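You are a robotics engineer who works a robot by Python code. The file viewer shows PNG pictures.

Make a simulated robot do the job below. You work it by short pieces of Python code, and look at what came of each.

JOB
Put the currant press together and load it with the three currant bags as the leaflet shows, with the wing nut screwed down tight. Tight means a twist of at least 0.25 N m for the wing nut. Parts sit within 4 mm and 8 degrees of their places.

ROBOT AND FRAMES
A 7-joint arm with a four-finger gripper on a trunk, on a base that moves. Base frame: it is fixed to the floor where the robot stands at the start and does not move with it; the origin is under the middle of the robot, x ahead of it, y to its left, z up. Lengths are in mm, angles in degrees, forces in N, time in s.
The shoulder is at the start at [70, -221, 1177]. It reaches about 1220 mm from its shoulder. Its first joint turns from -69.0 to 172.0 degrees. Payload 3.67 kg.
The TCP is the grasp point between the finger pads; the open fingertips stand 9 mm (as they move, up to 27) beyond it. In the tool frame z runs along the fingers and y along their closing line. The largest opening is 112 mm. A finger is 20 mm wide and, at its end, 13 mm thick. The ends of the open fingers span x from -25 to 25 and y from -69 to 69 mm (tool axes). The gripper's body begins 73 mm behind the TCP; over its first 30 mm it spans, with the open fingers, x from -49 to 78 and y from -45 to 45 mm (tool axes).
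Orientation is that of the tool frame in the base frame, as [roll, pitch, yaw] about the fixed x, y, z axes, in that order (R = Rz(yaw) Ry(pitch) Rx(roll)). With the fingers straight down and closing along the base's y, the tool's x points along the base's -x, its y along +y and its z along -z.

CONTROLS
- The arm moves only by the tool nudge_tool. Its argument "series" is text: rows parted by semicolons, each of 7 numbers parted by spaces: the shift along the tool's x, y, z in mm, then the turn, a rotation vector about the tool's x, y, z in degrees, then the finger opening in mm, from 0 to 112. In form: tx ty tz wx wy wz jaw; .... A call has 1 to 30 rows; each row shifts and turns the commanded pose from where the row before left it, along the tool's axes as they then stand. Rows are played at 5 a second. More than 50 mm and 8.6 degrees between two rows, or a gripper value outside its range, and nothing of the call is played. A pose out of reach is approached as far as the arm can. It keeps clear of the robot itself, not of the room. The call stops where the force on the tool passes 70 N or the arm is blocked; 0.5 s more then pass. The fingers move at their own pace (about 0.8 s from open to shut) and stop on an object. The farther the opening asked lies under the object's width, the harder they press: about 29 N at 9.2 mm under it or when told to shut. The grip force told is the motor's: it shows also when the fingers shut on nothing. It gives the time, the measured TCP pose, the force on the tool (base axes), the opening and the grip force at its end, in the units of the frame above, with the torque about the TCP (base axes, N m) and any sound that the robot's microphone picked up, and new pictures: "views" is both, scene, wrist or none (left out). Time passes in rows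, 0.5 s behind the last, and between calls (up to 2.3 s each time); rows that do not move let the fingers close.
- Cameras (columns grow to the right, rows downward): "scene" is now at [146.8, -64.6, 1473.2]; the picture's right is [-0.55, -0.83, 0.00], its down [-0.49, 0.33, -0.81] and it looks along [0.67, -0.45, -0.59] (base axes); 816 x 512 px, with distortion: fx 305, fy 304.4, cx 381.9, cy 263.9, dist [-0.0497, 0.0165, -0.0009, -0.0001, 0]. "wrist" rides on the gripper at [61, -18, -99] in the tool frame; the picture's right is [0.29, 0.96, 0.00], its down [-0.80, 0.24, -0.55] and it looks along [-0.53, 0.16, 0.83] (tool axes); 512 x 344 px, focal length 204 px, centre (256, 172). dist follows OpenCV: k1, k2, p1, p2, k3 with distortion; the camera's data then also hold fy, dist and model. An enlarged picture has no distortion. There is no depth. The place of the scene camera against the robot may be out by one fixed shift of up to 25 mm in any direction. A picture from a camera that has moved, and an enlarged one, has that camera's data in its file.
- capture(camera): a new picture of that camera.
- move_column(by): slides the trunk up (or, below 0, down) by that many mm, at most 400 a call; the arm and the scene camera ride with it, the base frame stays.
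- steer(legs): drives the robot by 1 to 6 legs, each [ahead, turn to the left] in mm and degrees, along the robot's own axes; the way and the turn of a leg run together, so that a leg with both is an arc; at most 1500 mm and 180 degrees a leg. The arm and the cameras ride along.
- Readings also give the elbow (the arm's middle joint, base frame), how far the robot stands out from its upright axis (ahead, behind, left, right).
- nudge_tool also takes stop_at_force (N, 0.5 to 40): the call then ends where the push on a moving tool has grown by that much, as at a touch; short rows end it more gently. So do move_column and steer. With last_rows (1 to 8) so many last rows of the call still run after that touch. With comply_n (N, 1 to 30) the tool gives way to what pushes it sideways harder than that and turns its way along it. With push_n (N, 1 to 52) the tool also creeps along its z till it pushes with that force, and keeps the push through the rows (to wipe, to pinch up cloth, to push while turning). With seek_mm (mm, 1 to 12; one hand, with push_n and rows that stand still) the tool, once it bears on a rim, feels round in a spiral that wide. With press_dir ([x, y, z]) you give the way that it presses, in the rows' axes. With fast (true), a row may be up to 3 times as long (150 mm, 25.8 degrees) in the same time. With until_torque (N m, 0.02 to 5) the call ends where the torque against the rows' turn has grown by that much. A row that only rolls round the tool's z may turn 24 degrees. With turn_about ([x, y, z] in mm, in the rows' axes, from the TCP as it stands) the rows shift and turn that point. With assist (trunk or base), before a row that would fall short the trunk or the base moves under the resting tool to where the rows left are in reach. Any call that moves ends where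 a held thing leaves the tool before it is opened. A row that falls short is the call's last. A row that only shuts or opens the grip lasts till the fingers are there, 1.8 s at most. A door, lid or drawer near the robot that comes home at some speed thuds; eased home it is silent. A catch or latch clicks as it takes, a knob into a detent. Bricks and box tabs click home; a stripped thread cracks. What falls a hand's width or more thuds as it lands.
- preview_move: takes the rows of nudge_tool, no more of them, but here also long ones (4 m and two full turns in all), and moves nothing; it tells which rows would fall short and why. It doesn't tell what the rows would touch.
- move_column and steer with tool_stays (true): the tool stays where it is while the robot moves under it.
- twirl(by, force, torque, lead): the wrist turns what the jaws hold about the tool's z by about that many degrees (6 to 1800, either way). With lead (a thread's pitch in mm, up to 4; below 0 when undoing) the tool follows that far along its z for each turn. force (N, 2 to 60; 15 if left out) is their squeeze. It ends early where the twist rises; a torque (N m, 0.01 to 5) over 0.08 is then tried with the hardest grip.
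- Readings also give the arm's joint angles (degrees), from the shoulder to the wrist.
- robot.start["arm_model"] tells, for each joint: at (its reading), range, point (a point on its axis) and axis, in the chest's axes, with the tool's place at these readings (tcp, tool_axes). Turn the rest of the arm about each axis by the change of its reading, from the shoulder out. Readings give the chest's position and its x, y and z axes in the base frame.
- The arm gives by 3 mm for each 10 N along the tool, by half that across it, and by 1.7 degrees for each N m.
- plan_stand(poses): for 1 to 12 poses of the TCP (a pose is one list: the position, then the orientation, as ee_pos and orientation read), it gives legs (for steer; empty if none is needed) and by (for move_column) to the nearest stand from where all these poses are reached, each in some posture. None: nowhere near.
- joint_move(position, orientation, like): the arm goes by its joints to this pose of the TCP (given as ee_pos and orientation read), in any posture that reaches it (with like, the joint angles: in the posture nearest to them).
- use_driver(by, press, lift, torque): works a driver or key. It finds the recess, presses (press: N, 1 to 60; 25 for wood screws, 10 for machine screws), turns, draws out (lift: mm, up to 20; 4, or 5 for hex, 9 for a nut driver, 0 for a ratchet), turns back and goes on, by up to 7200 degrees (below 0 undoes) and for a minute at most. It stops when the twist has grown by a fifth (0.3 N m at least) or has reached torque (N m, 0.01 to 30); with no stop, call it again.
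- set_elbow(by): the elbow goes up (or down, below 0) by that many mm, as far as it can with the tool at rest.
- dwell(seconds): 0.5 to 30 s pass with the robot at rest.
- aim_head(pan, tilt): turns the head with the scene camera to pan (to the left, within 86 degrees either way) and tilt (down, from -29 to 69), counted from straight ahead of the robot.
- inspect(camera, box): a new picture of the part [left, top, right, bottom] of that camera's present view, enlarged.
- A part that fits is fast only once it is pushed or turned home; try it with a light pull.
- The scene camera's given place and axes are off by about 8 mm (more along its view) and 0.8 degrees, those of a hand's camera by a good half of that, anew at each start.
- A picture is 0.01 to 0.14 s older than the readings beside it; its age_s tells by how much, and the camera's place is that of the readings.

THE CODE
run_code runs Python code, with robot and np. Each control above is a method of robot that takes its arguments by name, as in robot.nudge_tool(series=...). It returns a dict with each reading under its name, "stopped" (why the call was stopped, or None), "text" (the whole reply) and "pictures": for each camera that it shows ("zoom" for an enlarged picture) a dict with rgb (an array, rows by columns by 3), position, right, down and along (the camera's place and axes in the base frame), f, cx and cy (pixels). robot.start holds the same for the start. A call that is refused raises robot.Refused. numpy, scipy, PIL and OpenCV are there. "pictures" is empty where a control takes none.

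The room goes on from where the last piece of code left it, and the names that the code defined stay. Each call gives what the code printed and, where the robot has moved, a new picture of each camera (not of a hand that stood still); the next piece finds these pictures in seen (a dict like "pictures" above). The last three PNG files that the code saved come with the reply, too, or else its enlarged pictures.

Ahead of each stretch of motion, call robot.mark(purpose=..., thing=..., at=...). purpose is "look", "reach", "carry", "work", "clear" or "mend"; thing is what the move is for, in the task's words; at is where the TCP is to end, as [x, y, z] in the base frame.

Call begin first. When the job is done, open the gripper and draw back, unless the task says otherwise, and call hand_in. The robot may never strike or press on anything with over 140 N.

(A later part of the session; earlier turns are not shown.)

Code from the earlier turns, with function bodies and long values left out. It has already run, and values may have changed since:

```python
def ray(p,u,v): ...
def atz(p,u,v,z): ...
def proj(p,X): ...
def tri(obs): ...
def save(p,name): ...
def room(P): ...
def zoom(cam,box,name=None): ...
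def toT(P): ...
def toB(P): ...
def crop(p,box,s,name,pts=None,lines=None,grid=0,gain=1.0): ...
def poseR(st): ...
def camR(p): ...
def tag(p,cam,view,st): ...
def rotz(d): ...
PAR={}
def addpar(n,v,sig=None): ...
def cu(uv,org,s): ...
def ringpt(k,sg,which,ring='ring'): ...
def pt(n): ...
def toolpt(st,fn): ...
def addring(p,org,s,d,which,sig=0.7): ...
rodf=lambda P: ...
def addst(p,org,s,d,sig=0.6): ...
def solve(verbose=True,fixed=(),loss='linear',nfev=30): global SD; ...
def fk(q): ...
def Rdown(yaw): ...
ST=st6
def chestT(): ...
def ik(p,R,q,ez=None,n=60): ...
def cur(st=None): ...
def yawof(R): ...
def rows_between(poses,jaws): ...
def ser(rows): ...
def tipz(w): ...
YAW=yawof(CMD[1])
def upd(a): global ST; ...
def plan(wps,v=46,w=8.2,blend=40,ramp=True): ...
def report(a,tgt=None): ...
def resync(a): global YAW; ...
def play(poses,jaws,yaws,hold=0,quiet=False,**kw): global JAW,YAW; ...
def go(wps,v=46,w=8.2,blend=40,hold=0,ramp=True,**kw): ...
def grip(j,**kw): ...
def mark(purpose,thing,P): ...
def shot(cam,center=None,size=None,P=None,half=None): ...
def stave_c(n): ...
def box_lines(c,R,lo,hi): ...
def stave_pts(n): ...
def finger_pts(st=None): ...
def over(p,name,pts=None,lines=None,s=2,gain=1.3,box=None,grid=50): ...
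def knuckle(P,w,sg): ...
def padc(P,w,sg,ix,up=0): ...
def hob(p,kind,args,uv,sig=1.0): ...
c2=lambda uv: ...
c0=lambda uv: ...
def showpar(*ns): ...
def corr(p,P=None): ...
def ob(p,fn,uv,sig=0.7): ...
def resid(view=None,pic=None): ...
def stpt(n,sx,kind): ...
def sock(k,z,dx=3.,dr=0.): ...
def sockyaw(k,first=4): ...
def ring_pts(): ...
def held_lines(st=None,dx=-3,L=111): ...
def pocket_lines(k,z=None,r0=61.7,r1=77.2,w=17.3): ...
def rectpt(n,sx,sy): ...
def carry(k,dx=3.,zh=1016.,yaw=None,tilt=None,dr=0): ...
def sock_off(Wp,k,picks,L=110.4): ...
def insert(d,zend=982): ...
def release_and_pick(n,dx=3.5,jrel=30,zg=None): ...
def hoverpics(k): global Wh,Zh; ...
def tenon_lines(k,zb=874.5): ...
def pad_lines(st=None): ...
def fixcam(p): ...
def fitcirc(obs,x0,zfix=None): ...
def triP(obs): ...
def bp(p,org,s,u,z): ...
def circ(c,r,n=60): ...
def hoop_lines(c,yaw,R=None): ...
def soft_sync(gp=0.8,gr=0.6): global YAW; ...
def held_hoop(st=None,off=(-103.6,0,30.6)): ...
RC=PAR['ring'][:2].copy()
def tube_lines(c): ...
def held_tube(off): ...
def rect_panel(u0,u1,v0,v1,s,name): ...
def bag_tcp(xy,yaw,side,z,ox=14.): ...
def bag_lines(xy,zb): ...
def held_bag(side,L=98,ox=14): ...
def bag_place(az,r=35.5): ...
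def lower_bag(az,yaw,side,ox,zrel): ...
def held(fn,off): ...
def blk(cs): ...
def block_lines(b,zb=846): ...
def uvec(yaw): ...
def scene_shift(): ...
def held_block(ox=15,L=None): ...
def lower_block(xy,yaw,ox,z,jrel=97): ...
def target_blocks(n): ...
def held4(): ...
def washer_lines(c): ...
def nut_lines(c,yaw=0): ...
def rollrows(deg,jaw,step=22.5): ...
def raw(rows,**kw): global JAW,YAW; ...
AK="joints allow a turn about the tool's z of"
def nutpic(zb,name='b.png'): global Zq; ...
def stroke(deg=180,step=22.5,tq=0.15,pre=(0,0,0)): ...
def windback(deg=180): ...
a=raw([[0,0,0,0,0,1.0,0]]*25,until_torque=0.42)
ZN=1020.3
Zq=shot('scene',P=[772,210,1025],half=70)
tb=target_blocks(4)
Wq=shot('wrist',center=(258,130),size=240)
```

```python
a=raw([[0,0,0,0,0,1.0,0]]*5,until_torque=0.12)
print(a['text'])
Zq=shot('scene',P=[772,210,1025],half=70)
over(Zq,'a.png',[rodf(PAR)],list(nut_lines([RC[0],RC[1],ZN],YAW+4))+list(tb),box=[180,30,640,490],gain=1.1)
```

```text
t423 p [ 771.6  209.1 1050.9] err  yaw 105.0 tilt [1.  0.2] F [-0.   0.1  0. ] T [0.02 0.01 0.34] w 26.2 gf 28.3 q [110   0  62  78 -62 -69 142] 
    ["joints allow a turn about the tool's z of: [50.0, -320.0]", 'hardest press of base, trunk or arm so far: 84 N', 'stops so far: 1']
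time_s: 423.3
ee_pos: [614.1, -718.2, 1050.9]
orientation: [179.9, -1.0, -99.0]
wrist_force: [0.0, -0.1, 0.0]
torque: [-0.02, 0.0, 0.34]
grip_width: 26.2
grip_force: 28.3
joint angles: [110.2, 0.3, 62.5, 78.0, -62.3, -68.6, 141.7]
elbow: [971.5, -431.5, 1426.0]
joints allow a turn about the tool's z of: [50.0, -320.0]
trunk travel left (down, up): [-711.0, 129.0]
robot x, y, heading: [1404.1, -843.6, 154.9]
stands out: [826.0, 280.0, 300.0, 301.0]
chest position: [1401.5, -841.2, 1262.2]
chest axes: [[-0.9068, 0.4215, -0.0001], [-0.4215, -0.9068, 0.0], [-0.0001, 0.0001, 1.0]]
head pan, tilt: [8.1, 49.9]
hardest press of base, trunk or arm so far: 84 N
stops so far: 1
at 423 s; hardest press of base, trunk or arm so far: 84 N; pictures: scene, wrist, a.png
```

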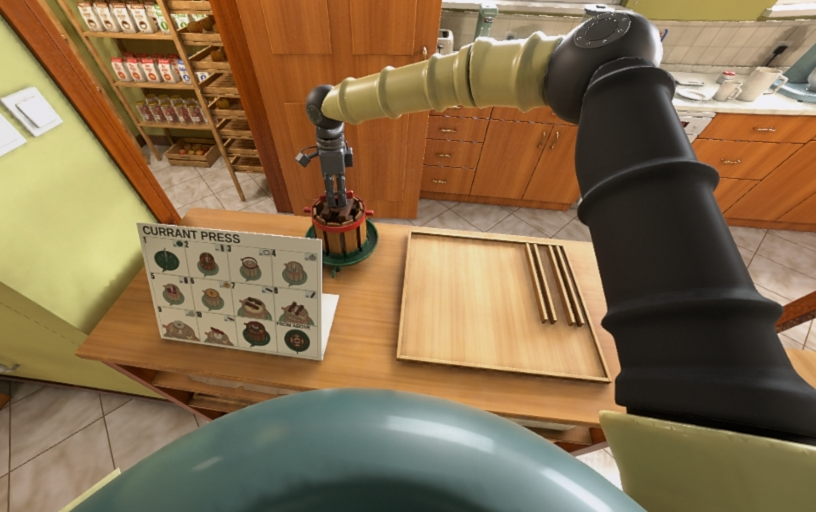

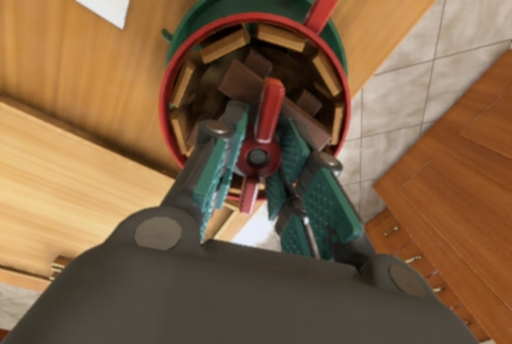

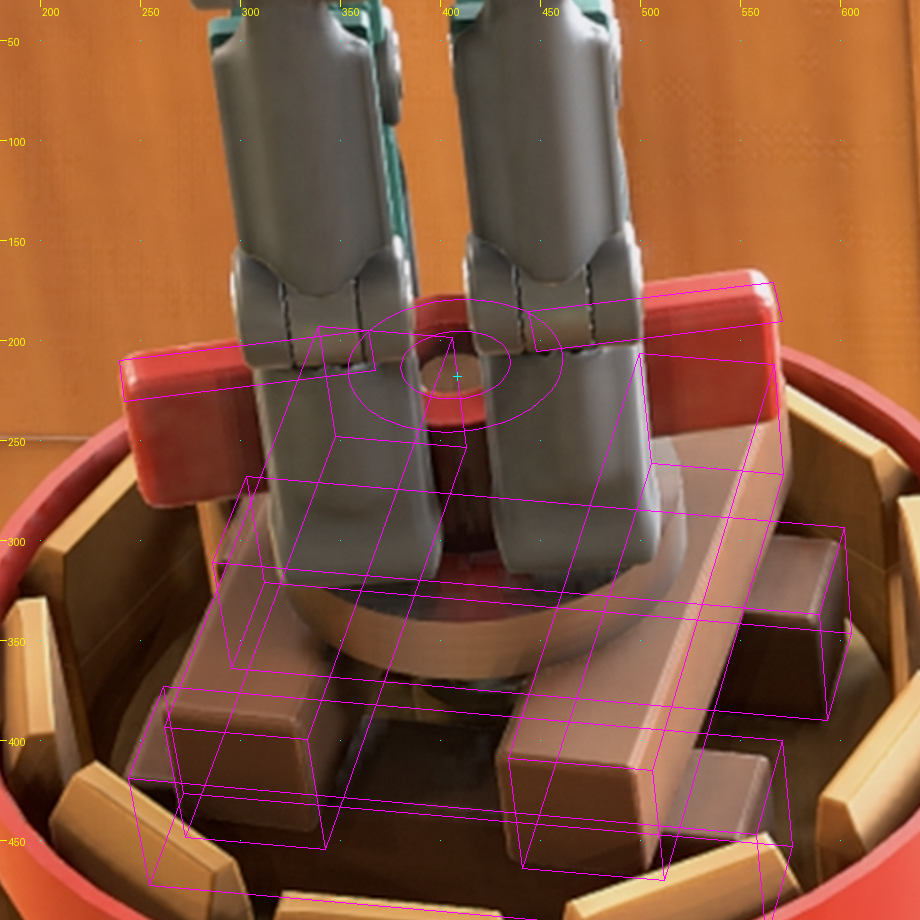

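```python
a=raw([[0,0,0,0,0,1.5,0]]*10,until_torque=0.18)
print(a['text'])
Zq=shot('scene',P=[772,210,1025],half=70)
over(Zq,'a.png',[rodf(PAR)],list(nut_lines([RC[0],RC[1],ZN],YAW+4))+list(tb),box=[180,30,640,490],gain=1.1)
```

```text
t426 p [ 771.6  209.1 1050.8] err  yaw 90.0 tilt [0.7 0. ] F [-1.  -0.7  1.3] T [ 0.03 -0.03  0.47] w 26.3 gf 28.8 q [111   0  61  78 -61 -68 156] 
    ["joints allow a turn about the tool's z of: [40.0, -330.0]", 'hardest press of base, trunk or arm so far: 84 N', 'stops so far: 1']
time_s: 426.3
ee_pos: [614.1, -718.2, 1050.8]
orientation: [-180.0, -0.7, -114.0]
wrist_force: [1.2, 0.2, 1.3]
torque: [-0.02, 0.04, 0.47]
grip_width: 26.3
grip_force: 28.8
joint angles: [111.2, -0.4, 60.8, 77.9, -60.6, -67.7, 155.9]
elbow: [971.4, -437.4, 1433.9]
joints allow a turn about the tool's z of: [40.0, -330.0]
trunk travel left (down, up): [-711.0, 129.0]
robot x, y, heading: [1404.1, -843.6, 154.9]
stands out: [826.0, 280.0, 307.0, 300.0]
chest position: [1401.6, -841.2, 1262.4]
chest axes: [[-0.9069, 0.4214, -0.0001], [-0.4214, -0.9069, 0.0], [-0.0001, 0.0001, 1.0]]
head pan, tilt: [8.1, 49.9]
hardest press of base, trunk or arm so far: 84 N
stops so far: 1
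at 426 s; hardest press of base, trunk or arm so far: 84 N; pictures: scene, wrist, a.png
```

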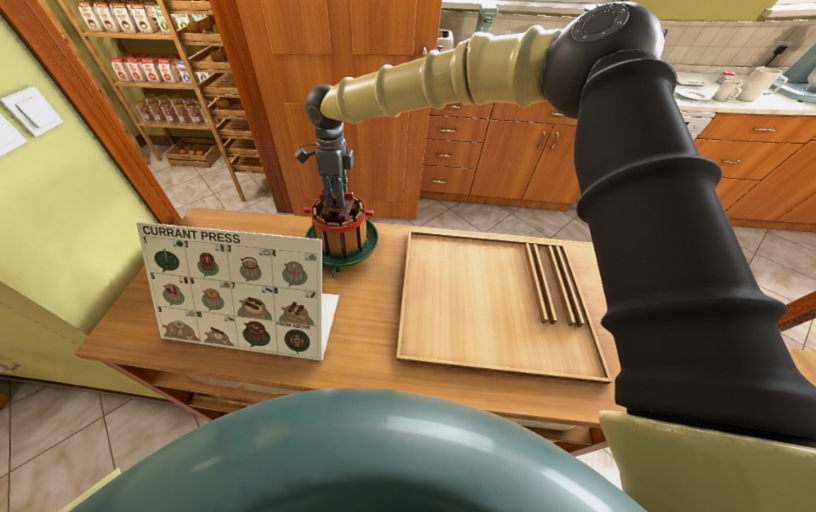

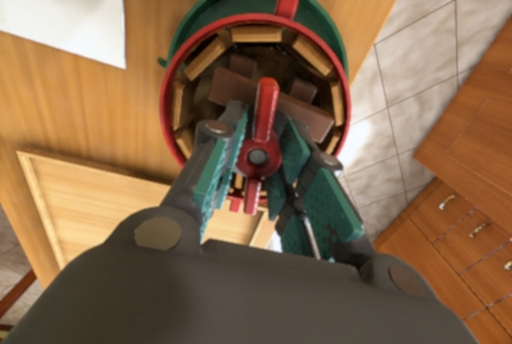

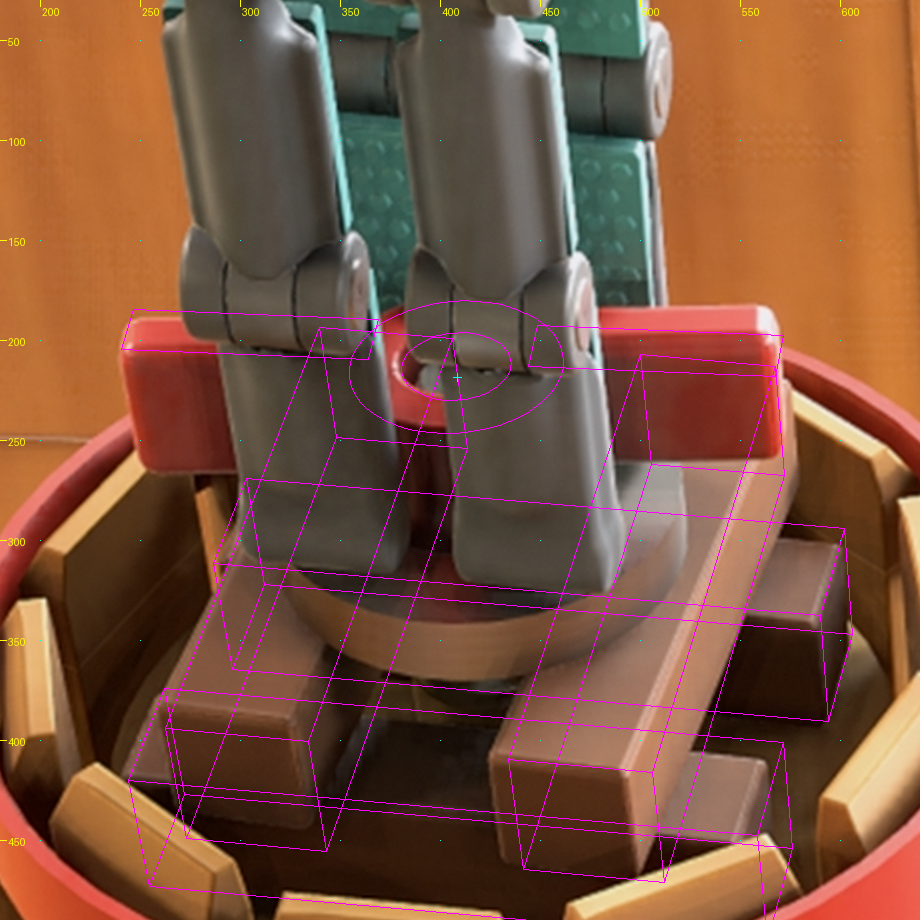

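```python
mark('clear','wing nut',[745,205,1215])
a=raw([[0,0,0,0,0,0,44]])
a=go([([771.6,209.1,1100],YAW,50),([745,205,1215],YAW,70)])
print(ST['text'])
```

```text
t427 p [ 771.2  208.7 1050.7] err  yaw 89.1 tilt [0.7 0.1] F [ 0.3 -0.3 -0.1] T [-0.01  0.02 -0.02] w 43.9 gf 0.1 q [111   0  61  78 -60 -68 157] 
    ['mean force: [0.42, -0.17, 0.08]', "joints allow a turn about the tool's z of: [40.0, -330.0]", 'hardest press of base, trunk or arm so far: 84 N', 'stops so far: 1']
t428 p [ 744.9  207.6 1216. ] err [-0.1  2.6  1. ] yaw 89.1 tilt [0.1 0.3] F [-0.1  0.4 -0.1] T [-0.01  0.01 -0.02] w 69.5 gf 0.0 q [121   2  67  79 -54 -77 156] 
    ["joints allow a turn about the tool's z of: [40.0, -330.0]", 'hardest press of base, trunk or arm so far: 84 N', 'stops so far: 1']
time_s: 428.3
ee_pos: [639.0, -727.7, 1216.0]
orientation: [-179.7, -0.1, -114.9]
wrist_force: [-0.1, -0.4, -0.1]
torque: [0.01, -0.01, -0.02]
grip_width: 69.5
grip_force: 0.0
joint angles: [121.2, 1.8, 66.7, 78.8, -54.0, -77.4, 156.2]
elbow: [1012.7, -435.2, 1523.7]
joints allow a turn about the tool's z of: [40.0, -330.0]
trunk travel left (down, up): [-711.0, 129.0]
robot x, y, heading: [1404.1, -843.6, 154.9]
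stands out: [798.0, 280.0, 305.0, 302.0]
chest position: [1401.3, -841.3, 1262.8]
chest axes: [[-0.9069, 0.4214, -0.0003], [-0.4214, -0.9069, -0.0001], [-0.0003, 0.0, 1.0]]
head pan, tilt: [8.1, 49.9]
hardest press of base, trunk or arm so far: 84 N
stops so far: 1
at 428 s; hardest press of base, trunk or arm so far: 84 N; pictures: scene, wrist
```

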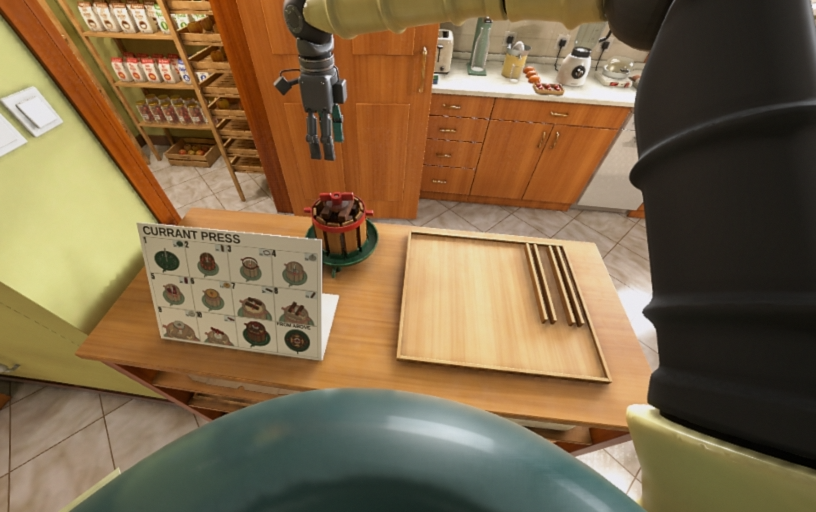

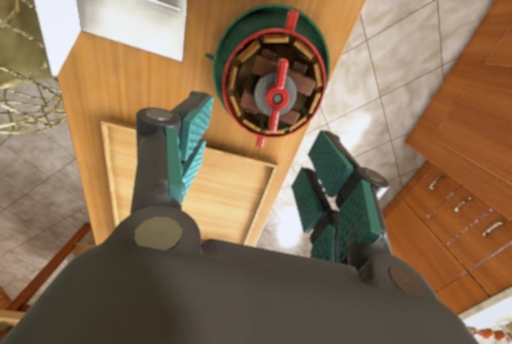

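```python
Zq=shot('scene',P=[772,210,1010],half=85)
over(Zq,'a.png',[rodf(PAR)],list(tb),box=[130,0,690,512],gain=1.2)
Wq=shot('wrist',P=[772,210,1010],half=95)
over(Wq,'b.png',[rodf(PAR)],list(tb),gain=1.4,s=3,box=[84,0,428,344])
Z2=shot('scene',P=[772,210,950],half=150)
over(Z2,'c.png',None,None,box=[130,0,690,512],gain=1.2)
```

```text
at 428 s; hardest press of base, trunk or arm so far: 84 N; pictures: a.png, b.png, c.png
```

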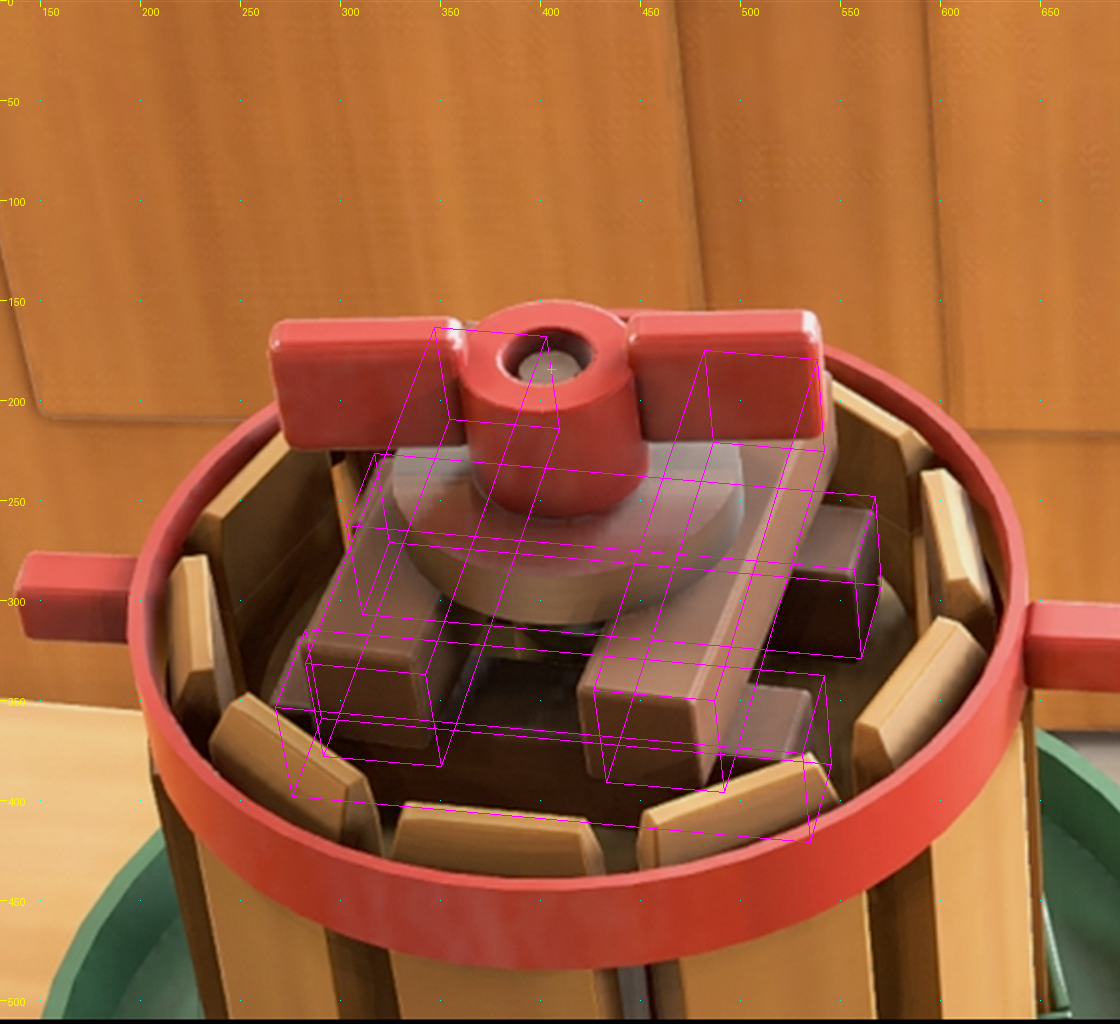

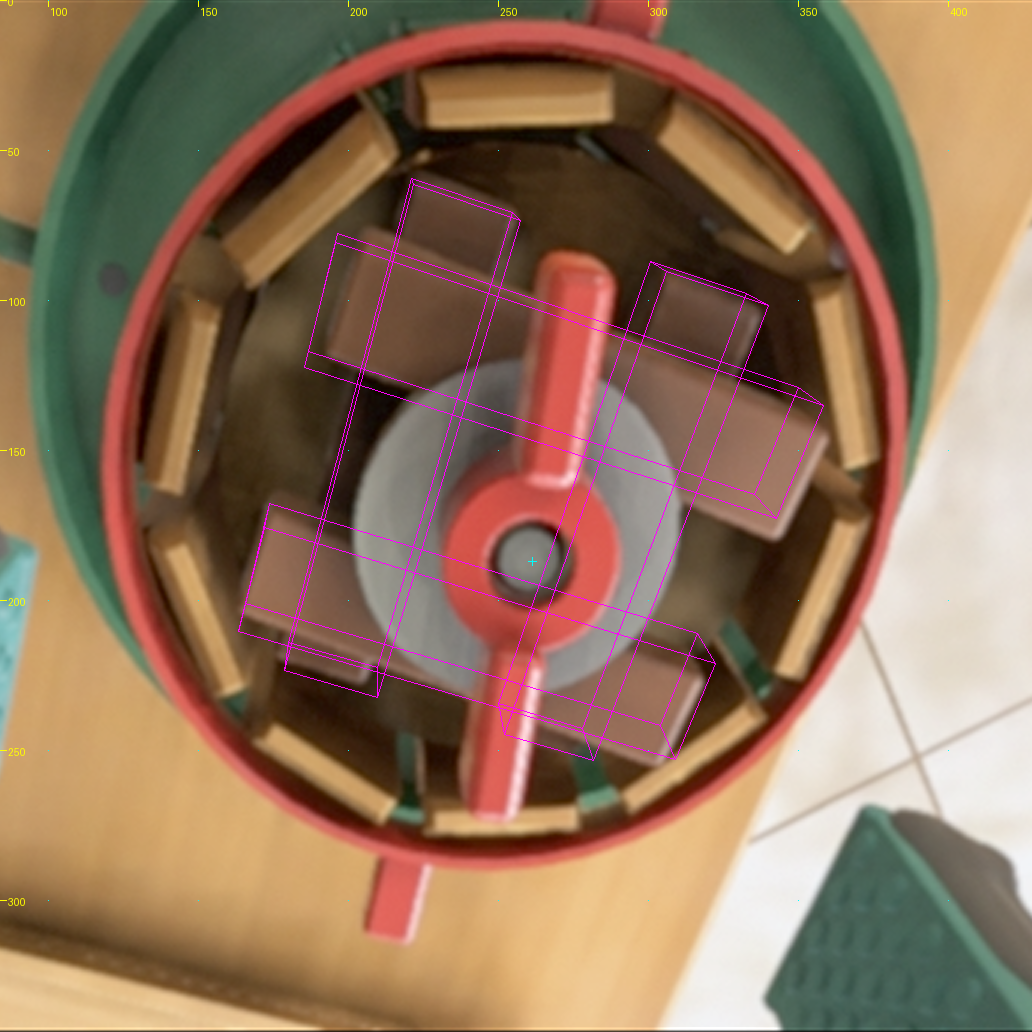

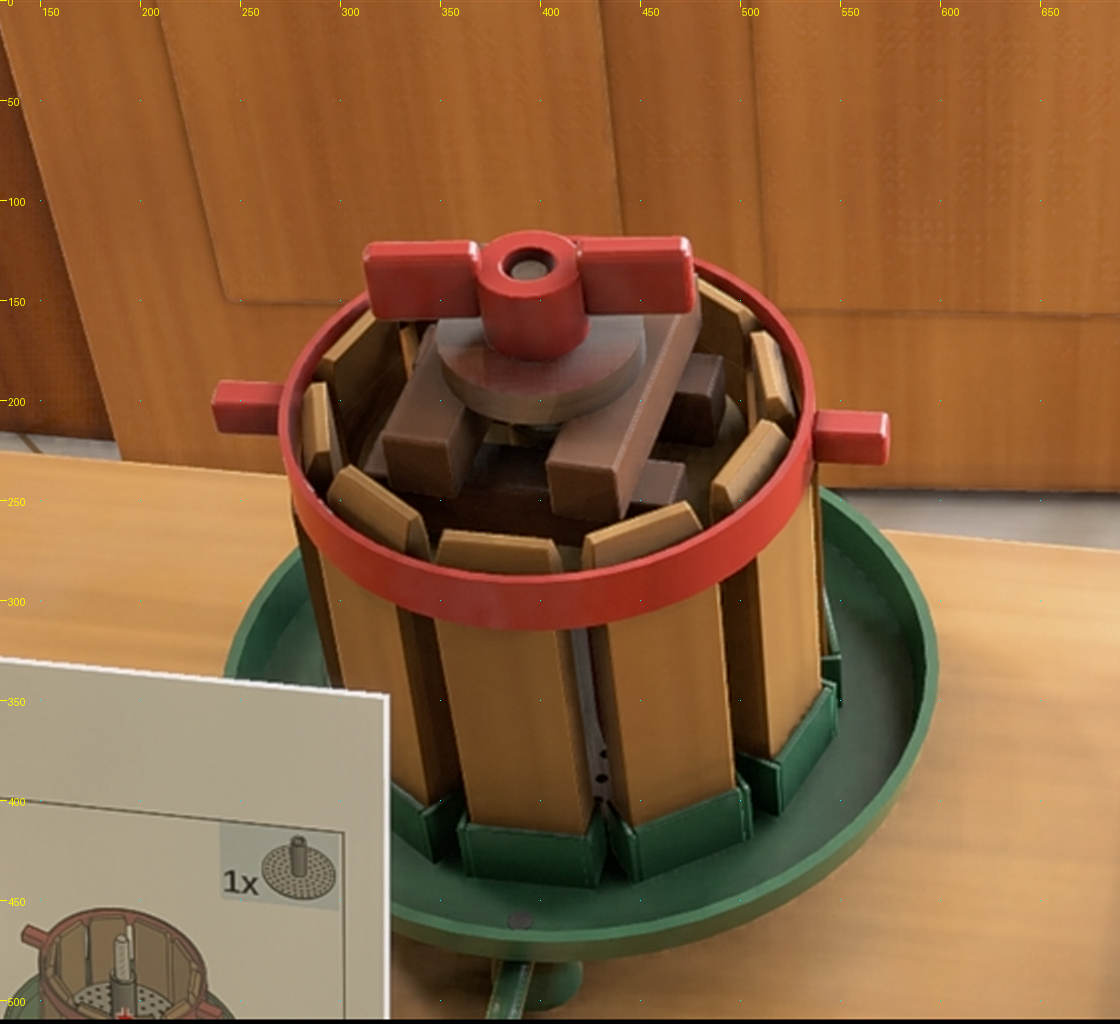

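```python
for L in tb: print(np.round(L,1).tolist()[:5])
from scipy.optimize import least_squares
def bp(pic,uv,z):
    q=corr(pic)
    r=least_squares(lambda x: proj(q,[x[0],x[1],z])[0]-np.array(uv),[772,210]); return r.x
over(Wq,'b.png',None,None,gain=1.6,s=5,box=[150,50,370,270],grid=20)
over(Zq,'a.png',None,None,gain=1.5,s=3,box=[250,150,600,430],grid=20)
```

```text
[[806.3, 164.6, 971.4], [806.3, 164.6, 991.4]]
[[786.3, 164.5, 971.4], [786.3, 164.5, 991.4]]
[[805.9, 254.6, 971.4], [805.9, 254.6, 991.4]]
[[785.9, 254.5, 971.4], [785.9, 254.5, 991.4]]
[[806.3, 164.6, 971.4], [786.3, 164.5, 971.4]]
[[806.3, 164.6, 991.4], [786.3, 164.5, 991.4]]
[[805.9, 254.6, 971.4], [785.9, 254.5, 971.4]]
[[805.9, 254.6, 991.4], [785.9, 254.5, 991.4]]
[[806.3, 164.6, 971.4], [805.9, 254.6, 971.4]]
[[806.3, 164.6, 991.4], [805.9, 254.6, 991.4]]
[[786.3, 164.5, 971.4], [785.9, 254.5, 971.4]]
[[786.3, 164.5, 991.4], [785.9, 254.5, 991.4]]
[[758.3, 164.6, 971.4], [758.3, 164.6, 991.4]]
[[738.3, 164.5, 971.4], [738.3, 164.5, 991.4]]
[[757.9, 254.6, 971.4], [757.9, 254.6, 991.4]]
[[737.9, 254.5, 971.4], [737.9, 254.5, 991.4]]
[[758.3, 164.6, 971.4], [738.3, 164.5, 971.4]]
[[758.3, 164.6, 991.4], [738.3, 164.5, 991.4]]
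[[757.9, 254.6, 971.4], [737.9, 254.5, 971.4]]
[[757.9, 254.6, 991.4], [737.9, 254.5, 991.4]]
[[758.3, 164.6, 971.4], [757.9, 254.6, 971.4]]
[[758.3, 164.6, 991.4], [757.9, 254.6, 991.4]]
[[738.3, 164.5, 971.4], [737.9, 254.5, 971.4]]
[[738.3, 164.5, 991.4], [737.9, 254.5, 991.4]]
[[727.1, 223.4, 991.4], [727.1, 223.4, 1011.4]]
[[727.1, 243.4, 991.4], [727.1, 243.4, 1011.4]]
[[817.1, 223.7, 991.4], [817.1, 223.7, 1011.4]]
[[817.1, 243.7, 991.4], [817.1, 243.7, 1011.4]]
[[727.1, 223.4, 991.4], [727.1, 243.4, 991.4]]
[[727.1, 223.4, 1011.4], [727.1, 243.4, 1011.4]]
[[817.1, 223.7, 991.4], [817.1, 243.7, 991.4]]
[[817.1, 223.7, 1011.4], [817.1, 243.7, 1011.4]]
[[727.1, 223.4, 991.4], [817.1, 223.7, 991.4]]
[[727.1, 223.4, 1011.4], [817.1, 223.7, 1011.4]]
[[727.1, 243.4, 991.4], [817.1, 243.7, 991.4]]
[[727.1, 243.4, 1011.4], [817.1, 243.7, 1011.4]]
[[727.1, 175.4, 991.4], [727.1, 175.4, 1011.4]]
[[727.1, 195.4, 991.4], [727.1, 195.4, 1011.4]]
[[817.1, 175.7, 991.4], [817.1, 175.7, 1011.4]]
[[817.1, 195.7, 991.4], [817.1, 195.7, 1011.4]]
[[727.1, 175.4, 991.4], [727.1, 195.4, 991.4]]
[[727.1, 175.4, 1011.4], [727.1, 195.4, 1011.4]]
[[817.1, 175.7, 991.4], [817.1, 195.7, 991.4]]
[[817.1, 175.7, 1011.4], [817.1, 195.7, 1011.4]]
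[[727.1, 175.4, 991.4], [817.1, 175.7, 991.4]]
[[727.1, 175.4, 1011.4], [817.1, 175.7, 1011.4]]
[[727.1, 195.4, 991.4], [817.1, 195.7, 991.4]]
[[727.1, 195.4, 1011.4], [817.1, 195.7, 1011.4]]
at 428 s; hardest press of base, trunk or arm so far: 84 N; pictures: b.png, a.png
```

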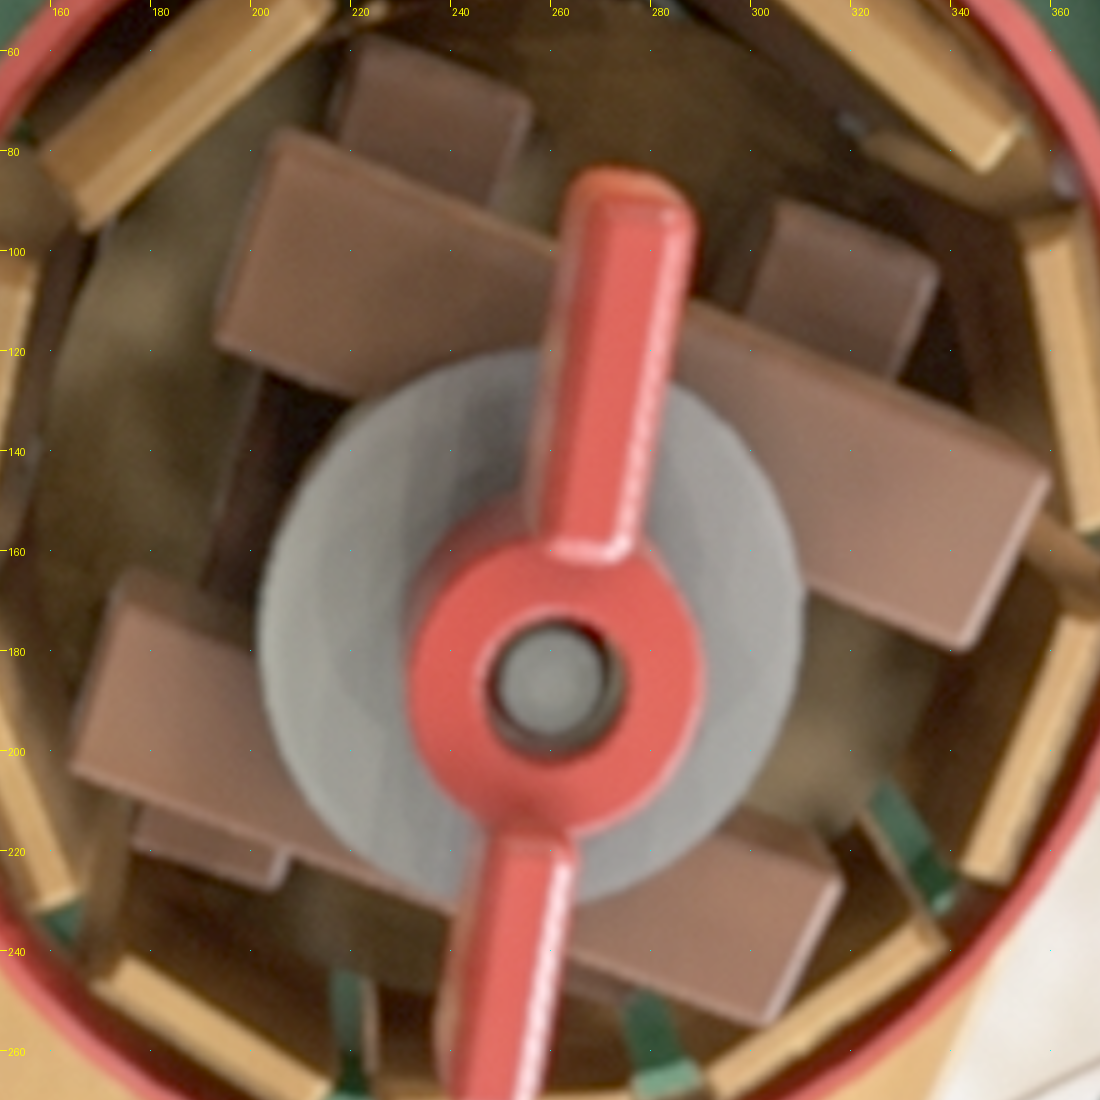

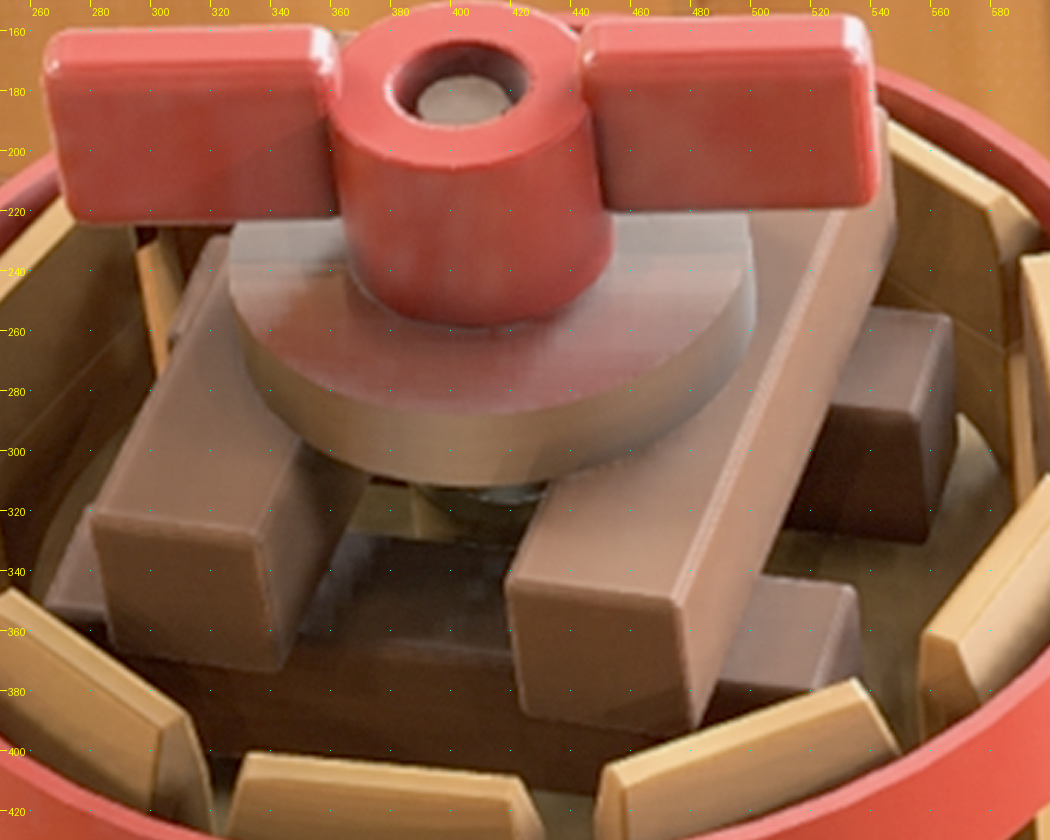

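```python
def w5(x,y): return (150+x/5,50+y/5)
def s3(x,y): return (250+x/3,150+y/3)
rod=bp(Wq,w5(551,684),1040); print('rod wrist',rod, 'rod scene',bp(Zq,s3(463,103),1040))
C={'up+Y':([(268,148),(1052,480),(967,654),(213,343)],1011.4),'up-Y':([(112,600),(845,882),(768,1027),(72,770)],1011.4)}
for k,(pts,z) in C.items():
    P=np.array([bp(Wq,w5(*p),z) for p in pts]); d=(P[1]+P[2]-P[0]-P[3])/2
    print(k,P.round(1).tolist(),'c-RC',(P.mean(0)-RC).round(1),'c-rod',(P.mean(0)-rod).round(1),'len',np.linalg.norm(d).round(1),'yaw',np.degrees(np.arctan2(d[1],d[0])).round(1))
for k,pts in {'low near +Y end':[(355,47),(533,103)],'low near -Y end':[(133,845),(276,890)],'low far +Y end':[(775,210),(938,270)]}.items():
    P=np.array([bp(Wq,w5(*p),991.4) for p in pts]); print(k,(P-RC).round(1).tolist())
print('scene')
for k,(pts,z) in {'up+Y near':([(92,514),(258,531)],1011.4),'up-Y near':([(507,579),(678,599)],1011.4),'up-Y far':([(882,108)],1011.4),'low far -Y':([(950,315),(916,415)],991.4),'low near -Y':([(853,586),(816,688)],991.4),'low near +Y':([(45,605),(88,506)],991.4)}.items():
    P=np.array([bp(Zq,s3(*p),z) for p in pts]); print(k,(P-RC).round(1).tolist())
```

```text
rod wrist [771.33 209.55] rod scene [772.18 209.97]
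up+Y [[730.7, 245.1], [820.4, 239.0], [819.2, 219.9], [730.2, 226.3]] c-RC [ 3. 23.] c-rod [ 3.8 23. ] len 89.5 yaw -4.0
up-Y [[726.5, 198.4], [816.3, 192.3], [814.4, 173.4], [726.7, 179.2]] c-RC [ -1.1 -23.7] c-rod [ -0.3 -23.7] len 89.0 yaw -3.8
low near +Y end [[-34.9, 45.7], [-15.1, 46.2]]
low near -Y end [[-35.9, -42.8], [-17.4, -43.1]]
low far +Y end [[13.5, 44.1], [33.0, 43.7]]
scene
up+Y near [[-40.0, 35.9], [-40.3, 17.3]]
up-Y near [[-44.4, -11.4], [-45.1, -30.4]]
up-Y far [[41.9, -36.4]]
low far -Y [[30.4, -45.3], [12.1, -44.7]]
low near -Y [[-18.0, -43.1], [-35.4, -42.3]]
low near +Y [[-33.3, 46.1], [-16.2, 45.6]]
at 428 s; hardest press of base, trunk or arm so far: 84 N; pictures: none, as the robot has not moved
```

```python
print([ (w,round(float(tipz(w)),1)) for w in (20,26,40,60,80,90,96,100,104,112)])
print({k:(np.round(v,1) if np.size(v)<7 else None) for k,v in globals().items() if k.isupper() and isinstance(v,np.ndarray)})
Wz=shot('wrist',P=[772,212,1011],half=62)
Sz=shot('scene',P=[772,212,1011],half=55)
over(Wz,'b.png',None,None,gain=1.6,s=3,box=[84,0,428,344],grid=20)
over(Sz,'a.png',None,None,gain=1.5,s=2,box=[100,0,716,512],grid=20)
```

```text
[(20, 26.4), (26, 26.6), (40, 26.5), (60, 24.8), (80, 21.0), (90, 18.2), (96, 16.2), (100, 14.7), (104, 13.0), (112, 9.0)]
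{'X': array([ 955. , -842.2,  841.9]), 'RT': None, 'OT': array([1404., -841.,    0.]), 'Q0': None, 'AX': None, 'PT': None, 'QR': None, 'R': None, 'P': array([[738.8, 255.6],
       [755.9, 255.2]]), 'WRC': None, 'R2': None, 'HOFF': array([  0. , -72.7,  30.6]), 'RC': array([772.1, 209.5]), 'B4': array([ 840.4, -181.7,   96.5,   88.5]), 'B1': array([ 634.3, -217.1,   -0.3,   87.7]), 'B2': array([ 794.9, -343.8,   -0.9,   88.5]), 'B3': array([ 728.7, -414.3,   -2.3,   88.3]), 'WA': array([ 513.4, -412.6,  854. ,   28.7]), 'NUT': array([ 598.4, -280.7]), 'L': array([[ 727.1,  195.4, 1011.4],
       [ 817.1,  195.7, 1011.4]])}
at 428 s; hardest press of base, trunk or arm so far: 84 N; pictures: b.png, a.png
```

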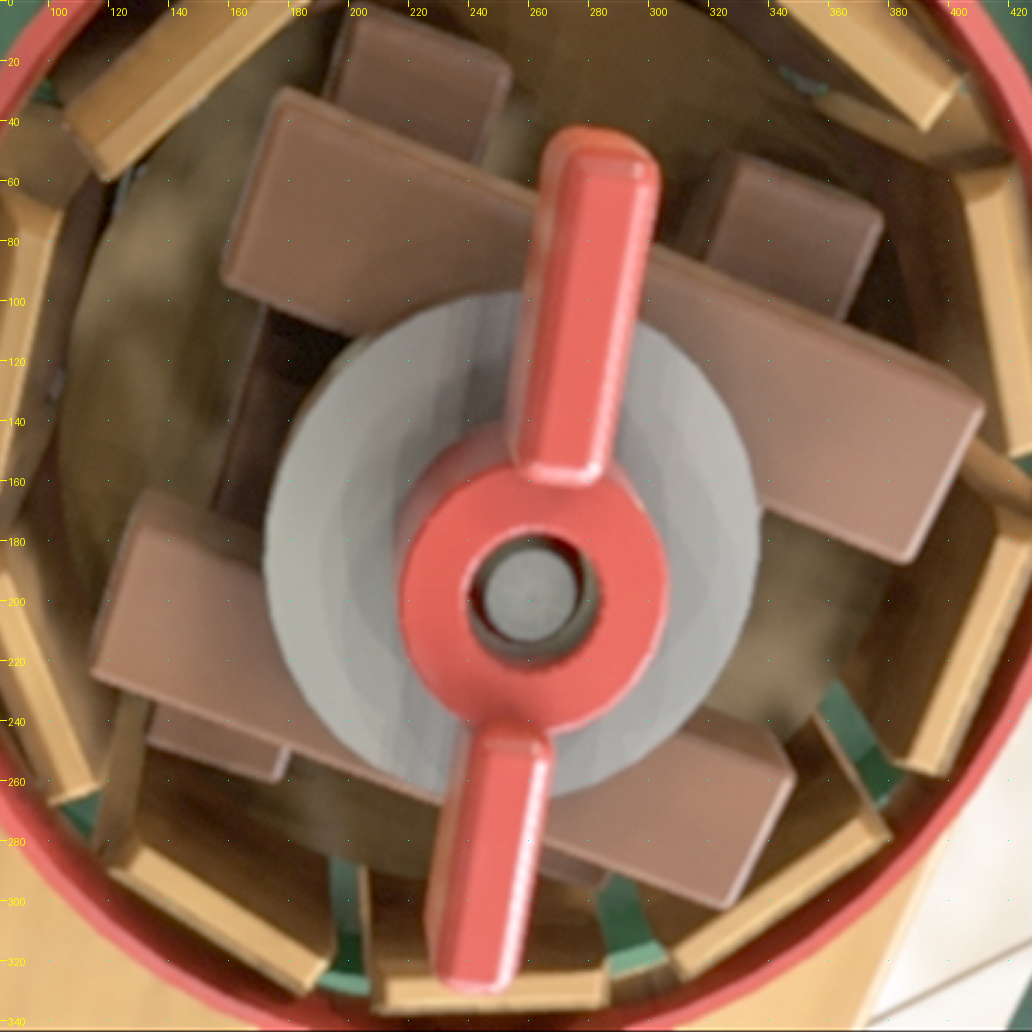

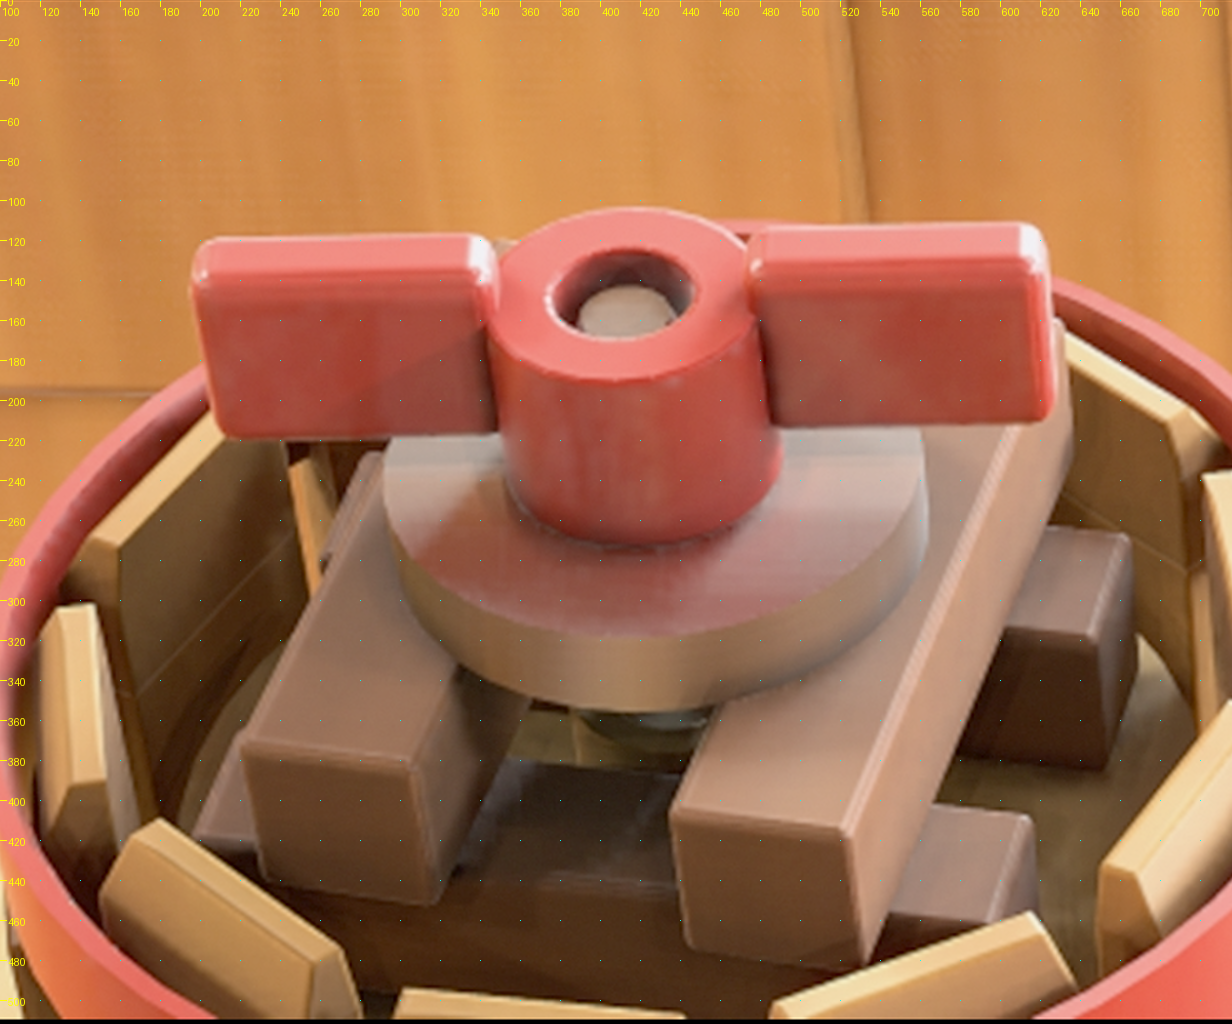

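```python
def w3(x,y): return (84+x/3,y/3)
def s2(x,y): return (100+x/2,y/2)
def cf(P):
    r=least_squares(lambda x:np.linalg.norm(P-x[:2],axis=1)-x[2],[*P.mean(0),20]); return r.x.round(2)
hub=np.array([bp(Wz,w3(*p),1041.8) for p in [(398,600),(415,535),(455,490),(640,515),(668,590),(650,665),(600,718),(440,700),(408,650)]]);print('hub',cf(hub))
rodp=np.array([bp(Wz,w3(*p),1040) for p in [(483,594),(530,547),(578,594),(530,641)]]);print('rod',cf(rodp))
hoop=np.array([bp(Wq,(84+x/3,y/3),994.5) for x,y in [(103,480),(520,19),(907,440),(500,868),(215,170),(800,150),(790,745),(210,745)]]);print('hoop',cf(hoop))
for k,pts in {'+Y':[(275,97),(988,407),(908,568),(219,283)],'-Y':[(131,519),(798,775),(728,913),(87,672)]}.items():
    P=np.array([bp(Wz,w3(*p),1011.4) for p in pts]); d=(P[1]+P[2]-P[0]-P[3])/2
    print(k,(P-RC).round(1).tolist(),'c-RC',(P.mean(0)-RC).round(1),'len',np.linalg.norm(d).round(1),'yaw',np.degrees(np.arctan2(d[1],d[0])).round(1))
for z in (1011.4,):
  for k,pts in {'+Y':[(241,746),(414,765)],'-Y':[(670,811),(848,833)]}.items():
    print(k,np.array([bp(Sz,s2(*p),z)-RC for p in pts]).round(1).tolist())
for k,pts in {'+Y bottom':[(263,880),(437,905)],'-Y bottom':[(686,951),(864,972)]}.items():
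    print(k,np.array([bp(Sz,s2(*p),991.4)-RC for p in pts]).round(1).tolist())
hubs=np.array([bp(Sz,s2(*p),1041.8) for p in [(635,207),(700,216),(540,228),(620,381),(540,366),(700,366),(740,335),(500,333)]]);print('hub scene',cf(hubs))
```

```text
hub [771.67 209.3   14.85]
rod [771.34 209.75   5.17]
hoop [770.67 208.55  76.81]
+Y [[-41.2, 36.5], [48.2, 29.8], [46.8, 10.4], [-42.1, 16.8]] c-RC [ 2.9 23.4] len 89.4 yaw -4.2
-Y [[-45.3, -11.0], [44.1, -17.0], [42.5, -36.6], [-46.0, -30.2]] c-RC [ -1.2 -23.7] len 89.2 yaw -4.0
+Y [[-41.1, 35.9], [-41.6, 17.1]]
-Y [[-45.2, -11.3], [-46.1, -30.4]]
+Y bottom [[-39.7, 36.8], [-41.1, 17.3]]
-Y bottom [[-44.7, -10.8], [-45.4, -30.3]]
hub scene [773.38 210.08  14.8 ]
at 428 s; hardest press of base, trunk or arm so far: 84 N; pictures: none, as the robot has not moved
```

```python
mark('mend','wing nut',[771.6,209.3,1051])
a=go([([771.6,209.3,1105],94,44)],blend=25)
p,R=cur(); print(p)
a=go([([771.6,209.3,1051.3],94,44)],v=25,hold=1)
def blockpic(name='a.png'):
    global Sz
    Sz=shot('scene',P=[745,210,1005],half=45)
    over(Sz,name,None,[L for L in tb[24:] if L[:,0].max()<730]+[L for L in tb[24:] if abs(L[0,0]-L[1,0])>50 and L[0,2]>1005],gain=1.4,s=1.5,grid=50)
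blockpic()
```

```text
t430 p [ 771.9  208.7 1107.1] err [ 0.3 -0.6  2.1] yaw 94.0 tilt [-0.   0.2] F [ 0.2 -0.4 -0.6] T [0.02 0.01 0.03] w 44.0 gf 0.1 q [114   0  63  77 -59 -72 151] 
    ["joints allow a turn about the tool's z of: [40.0, -330.0]", 'hardest press of base, trunk or arm so far: 84 N', 'stops so far: 1']
[ 771.94  208.72 1107.1 ]
t431 p [ 772.6  210.7 1053. ] err [1.  1.4 1.7] yaw 94.0 tilt [-0.1  0.2] F [-0.2  0.5  0.7] T [-0.02 -0.04  0.01] w 44.0 gf 0.1 q [111   0  61  78 -61 -69 152] 
    ["joints allow a turn about the tool's z of: [40.0, -330.0]", 'hardest press of base, trunk or arm so far: 84 N', 'stops so far: 1']
at 431 s; hardest press of base, trunk or arm so far: 84 N; pictures: scene, wrist, a.png
```

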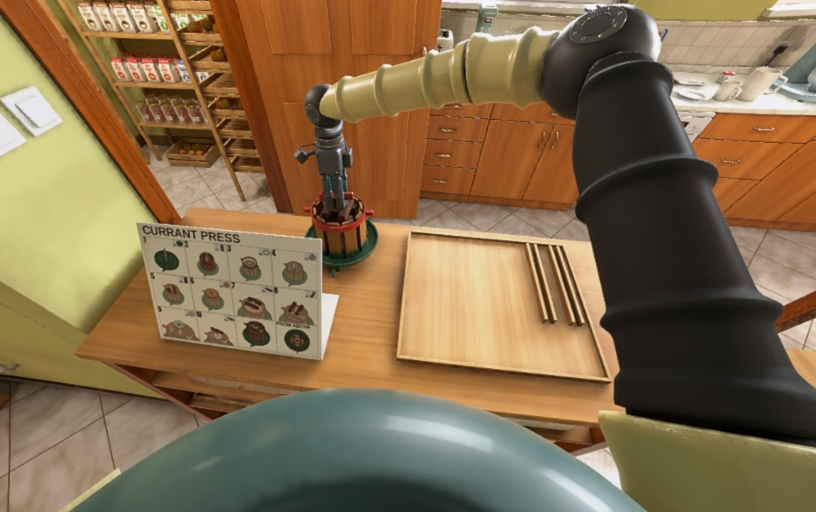

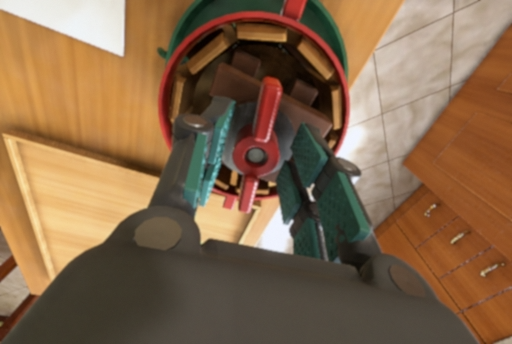

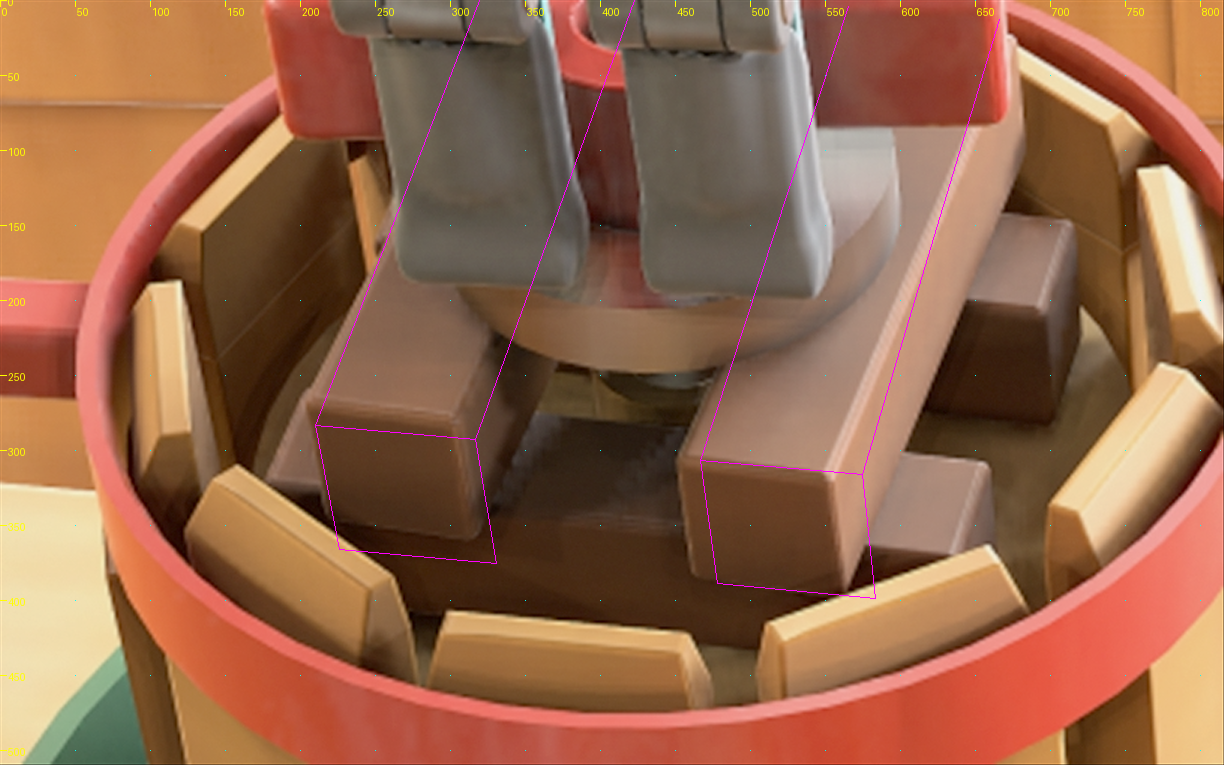

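```python
S0=Sz
a=go([([770.9,208.3,1050.2],94,0)],hold=2)
a=raw([[0,0,0,0,0,-0.7,0]]*30)
blockpic()
```

```text
t432 p [ 771.6  209.2 1052.4] err [0.7 0.9 2.2] yaw 94.1 tilt [0.1 0.2] F [-0.1  3.7  0.9] T [0.08 0.12 0.03] w 26.0 gf 29.0 q [111   0  61  78 -61 -68 152] 
    ['mean force: [-0.93, -3.53, 2.04]', "joints allow a turn about the tool's z of: [40.0, -330.0]", 'hardest press of base, trunk or arm so far: 84 N', 'stops so far: 1']
t438 p [ 771.4  209.4 1051.9] err  yaw 114.5 tilt [ 0.2 -0.2] F [2.  3.5 2.9] T [ 0.17 -0.   -0.31] w 26.0 gf 29.1 q [110   0  63  78 -64 -70 133] 
    ["joints allow a turn about the tool's z of: [60.0, -300.0]", 'hardest press of base, trunk or arm so far: 84 N', 'stops so far: 1']
at 438 s; hardest press of base, trunk or arm so far: 84 N; pictures: scene, wrist, a.png
```

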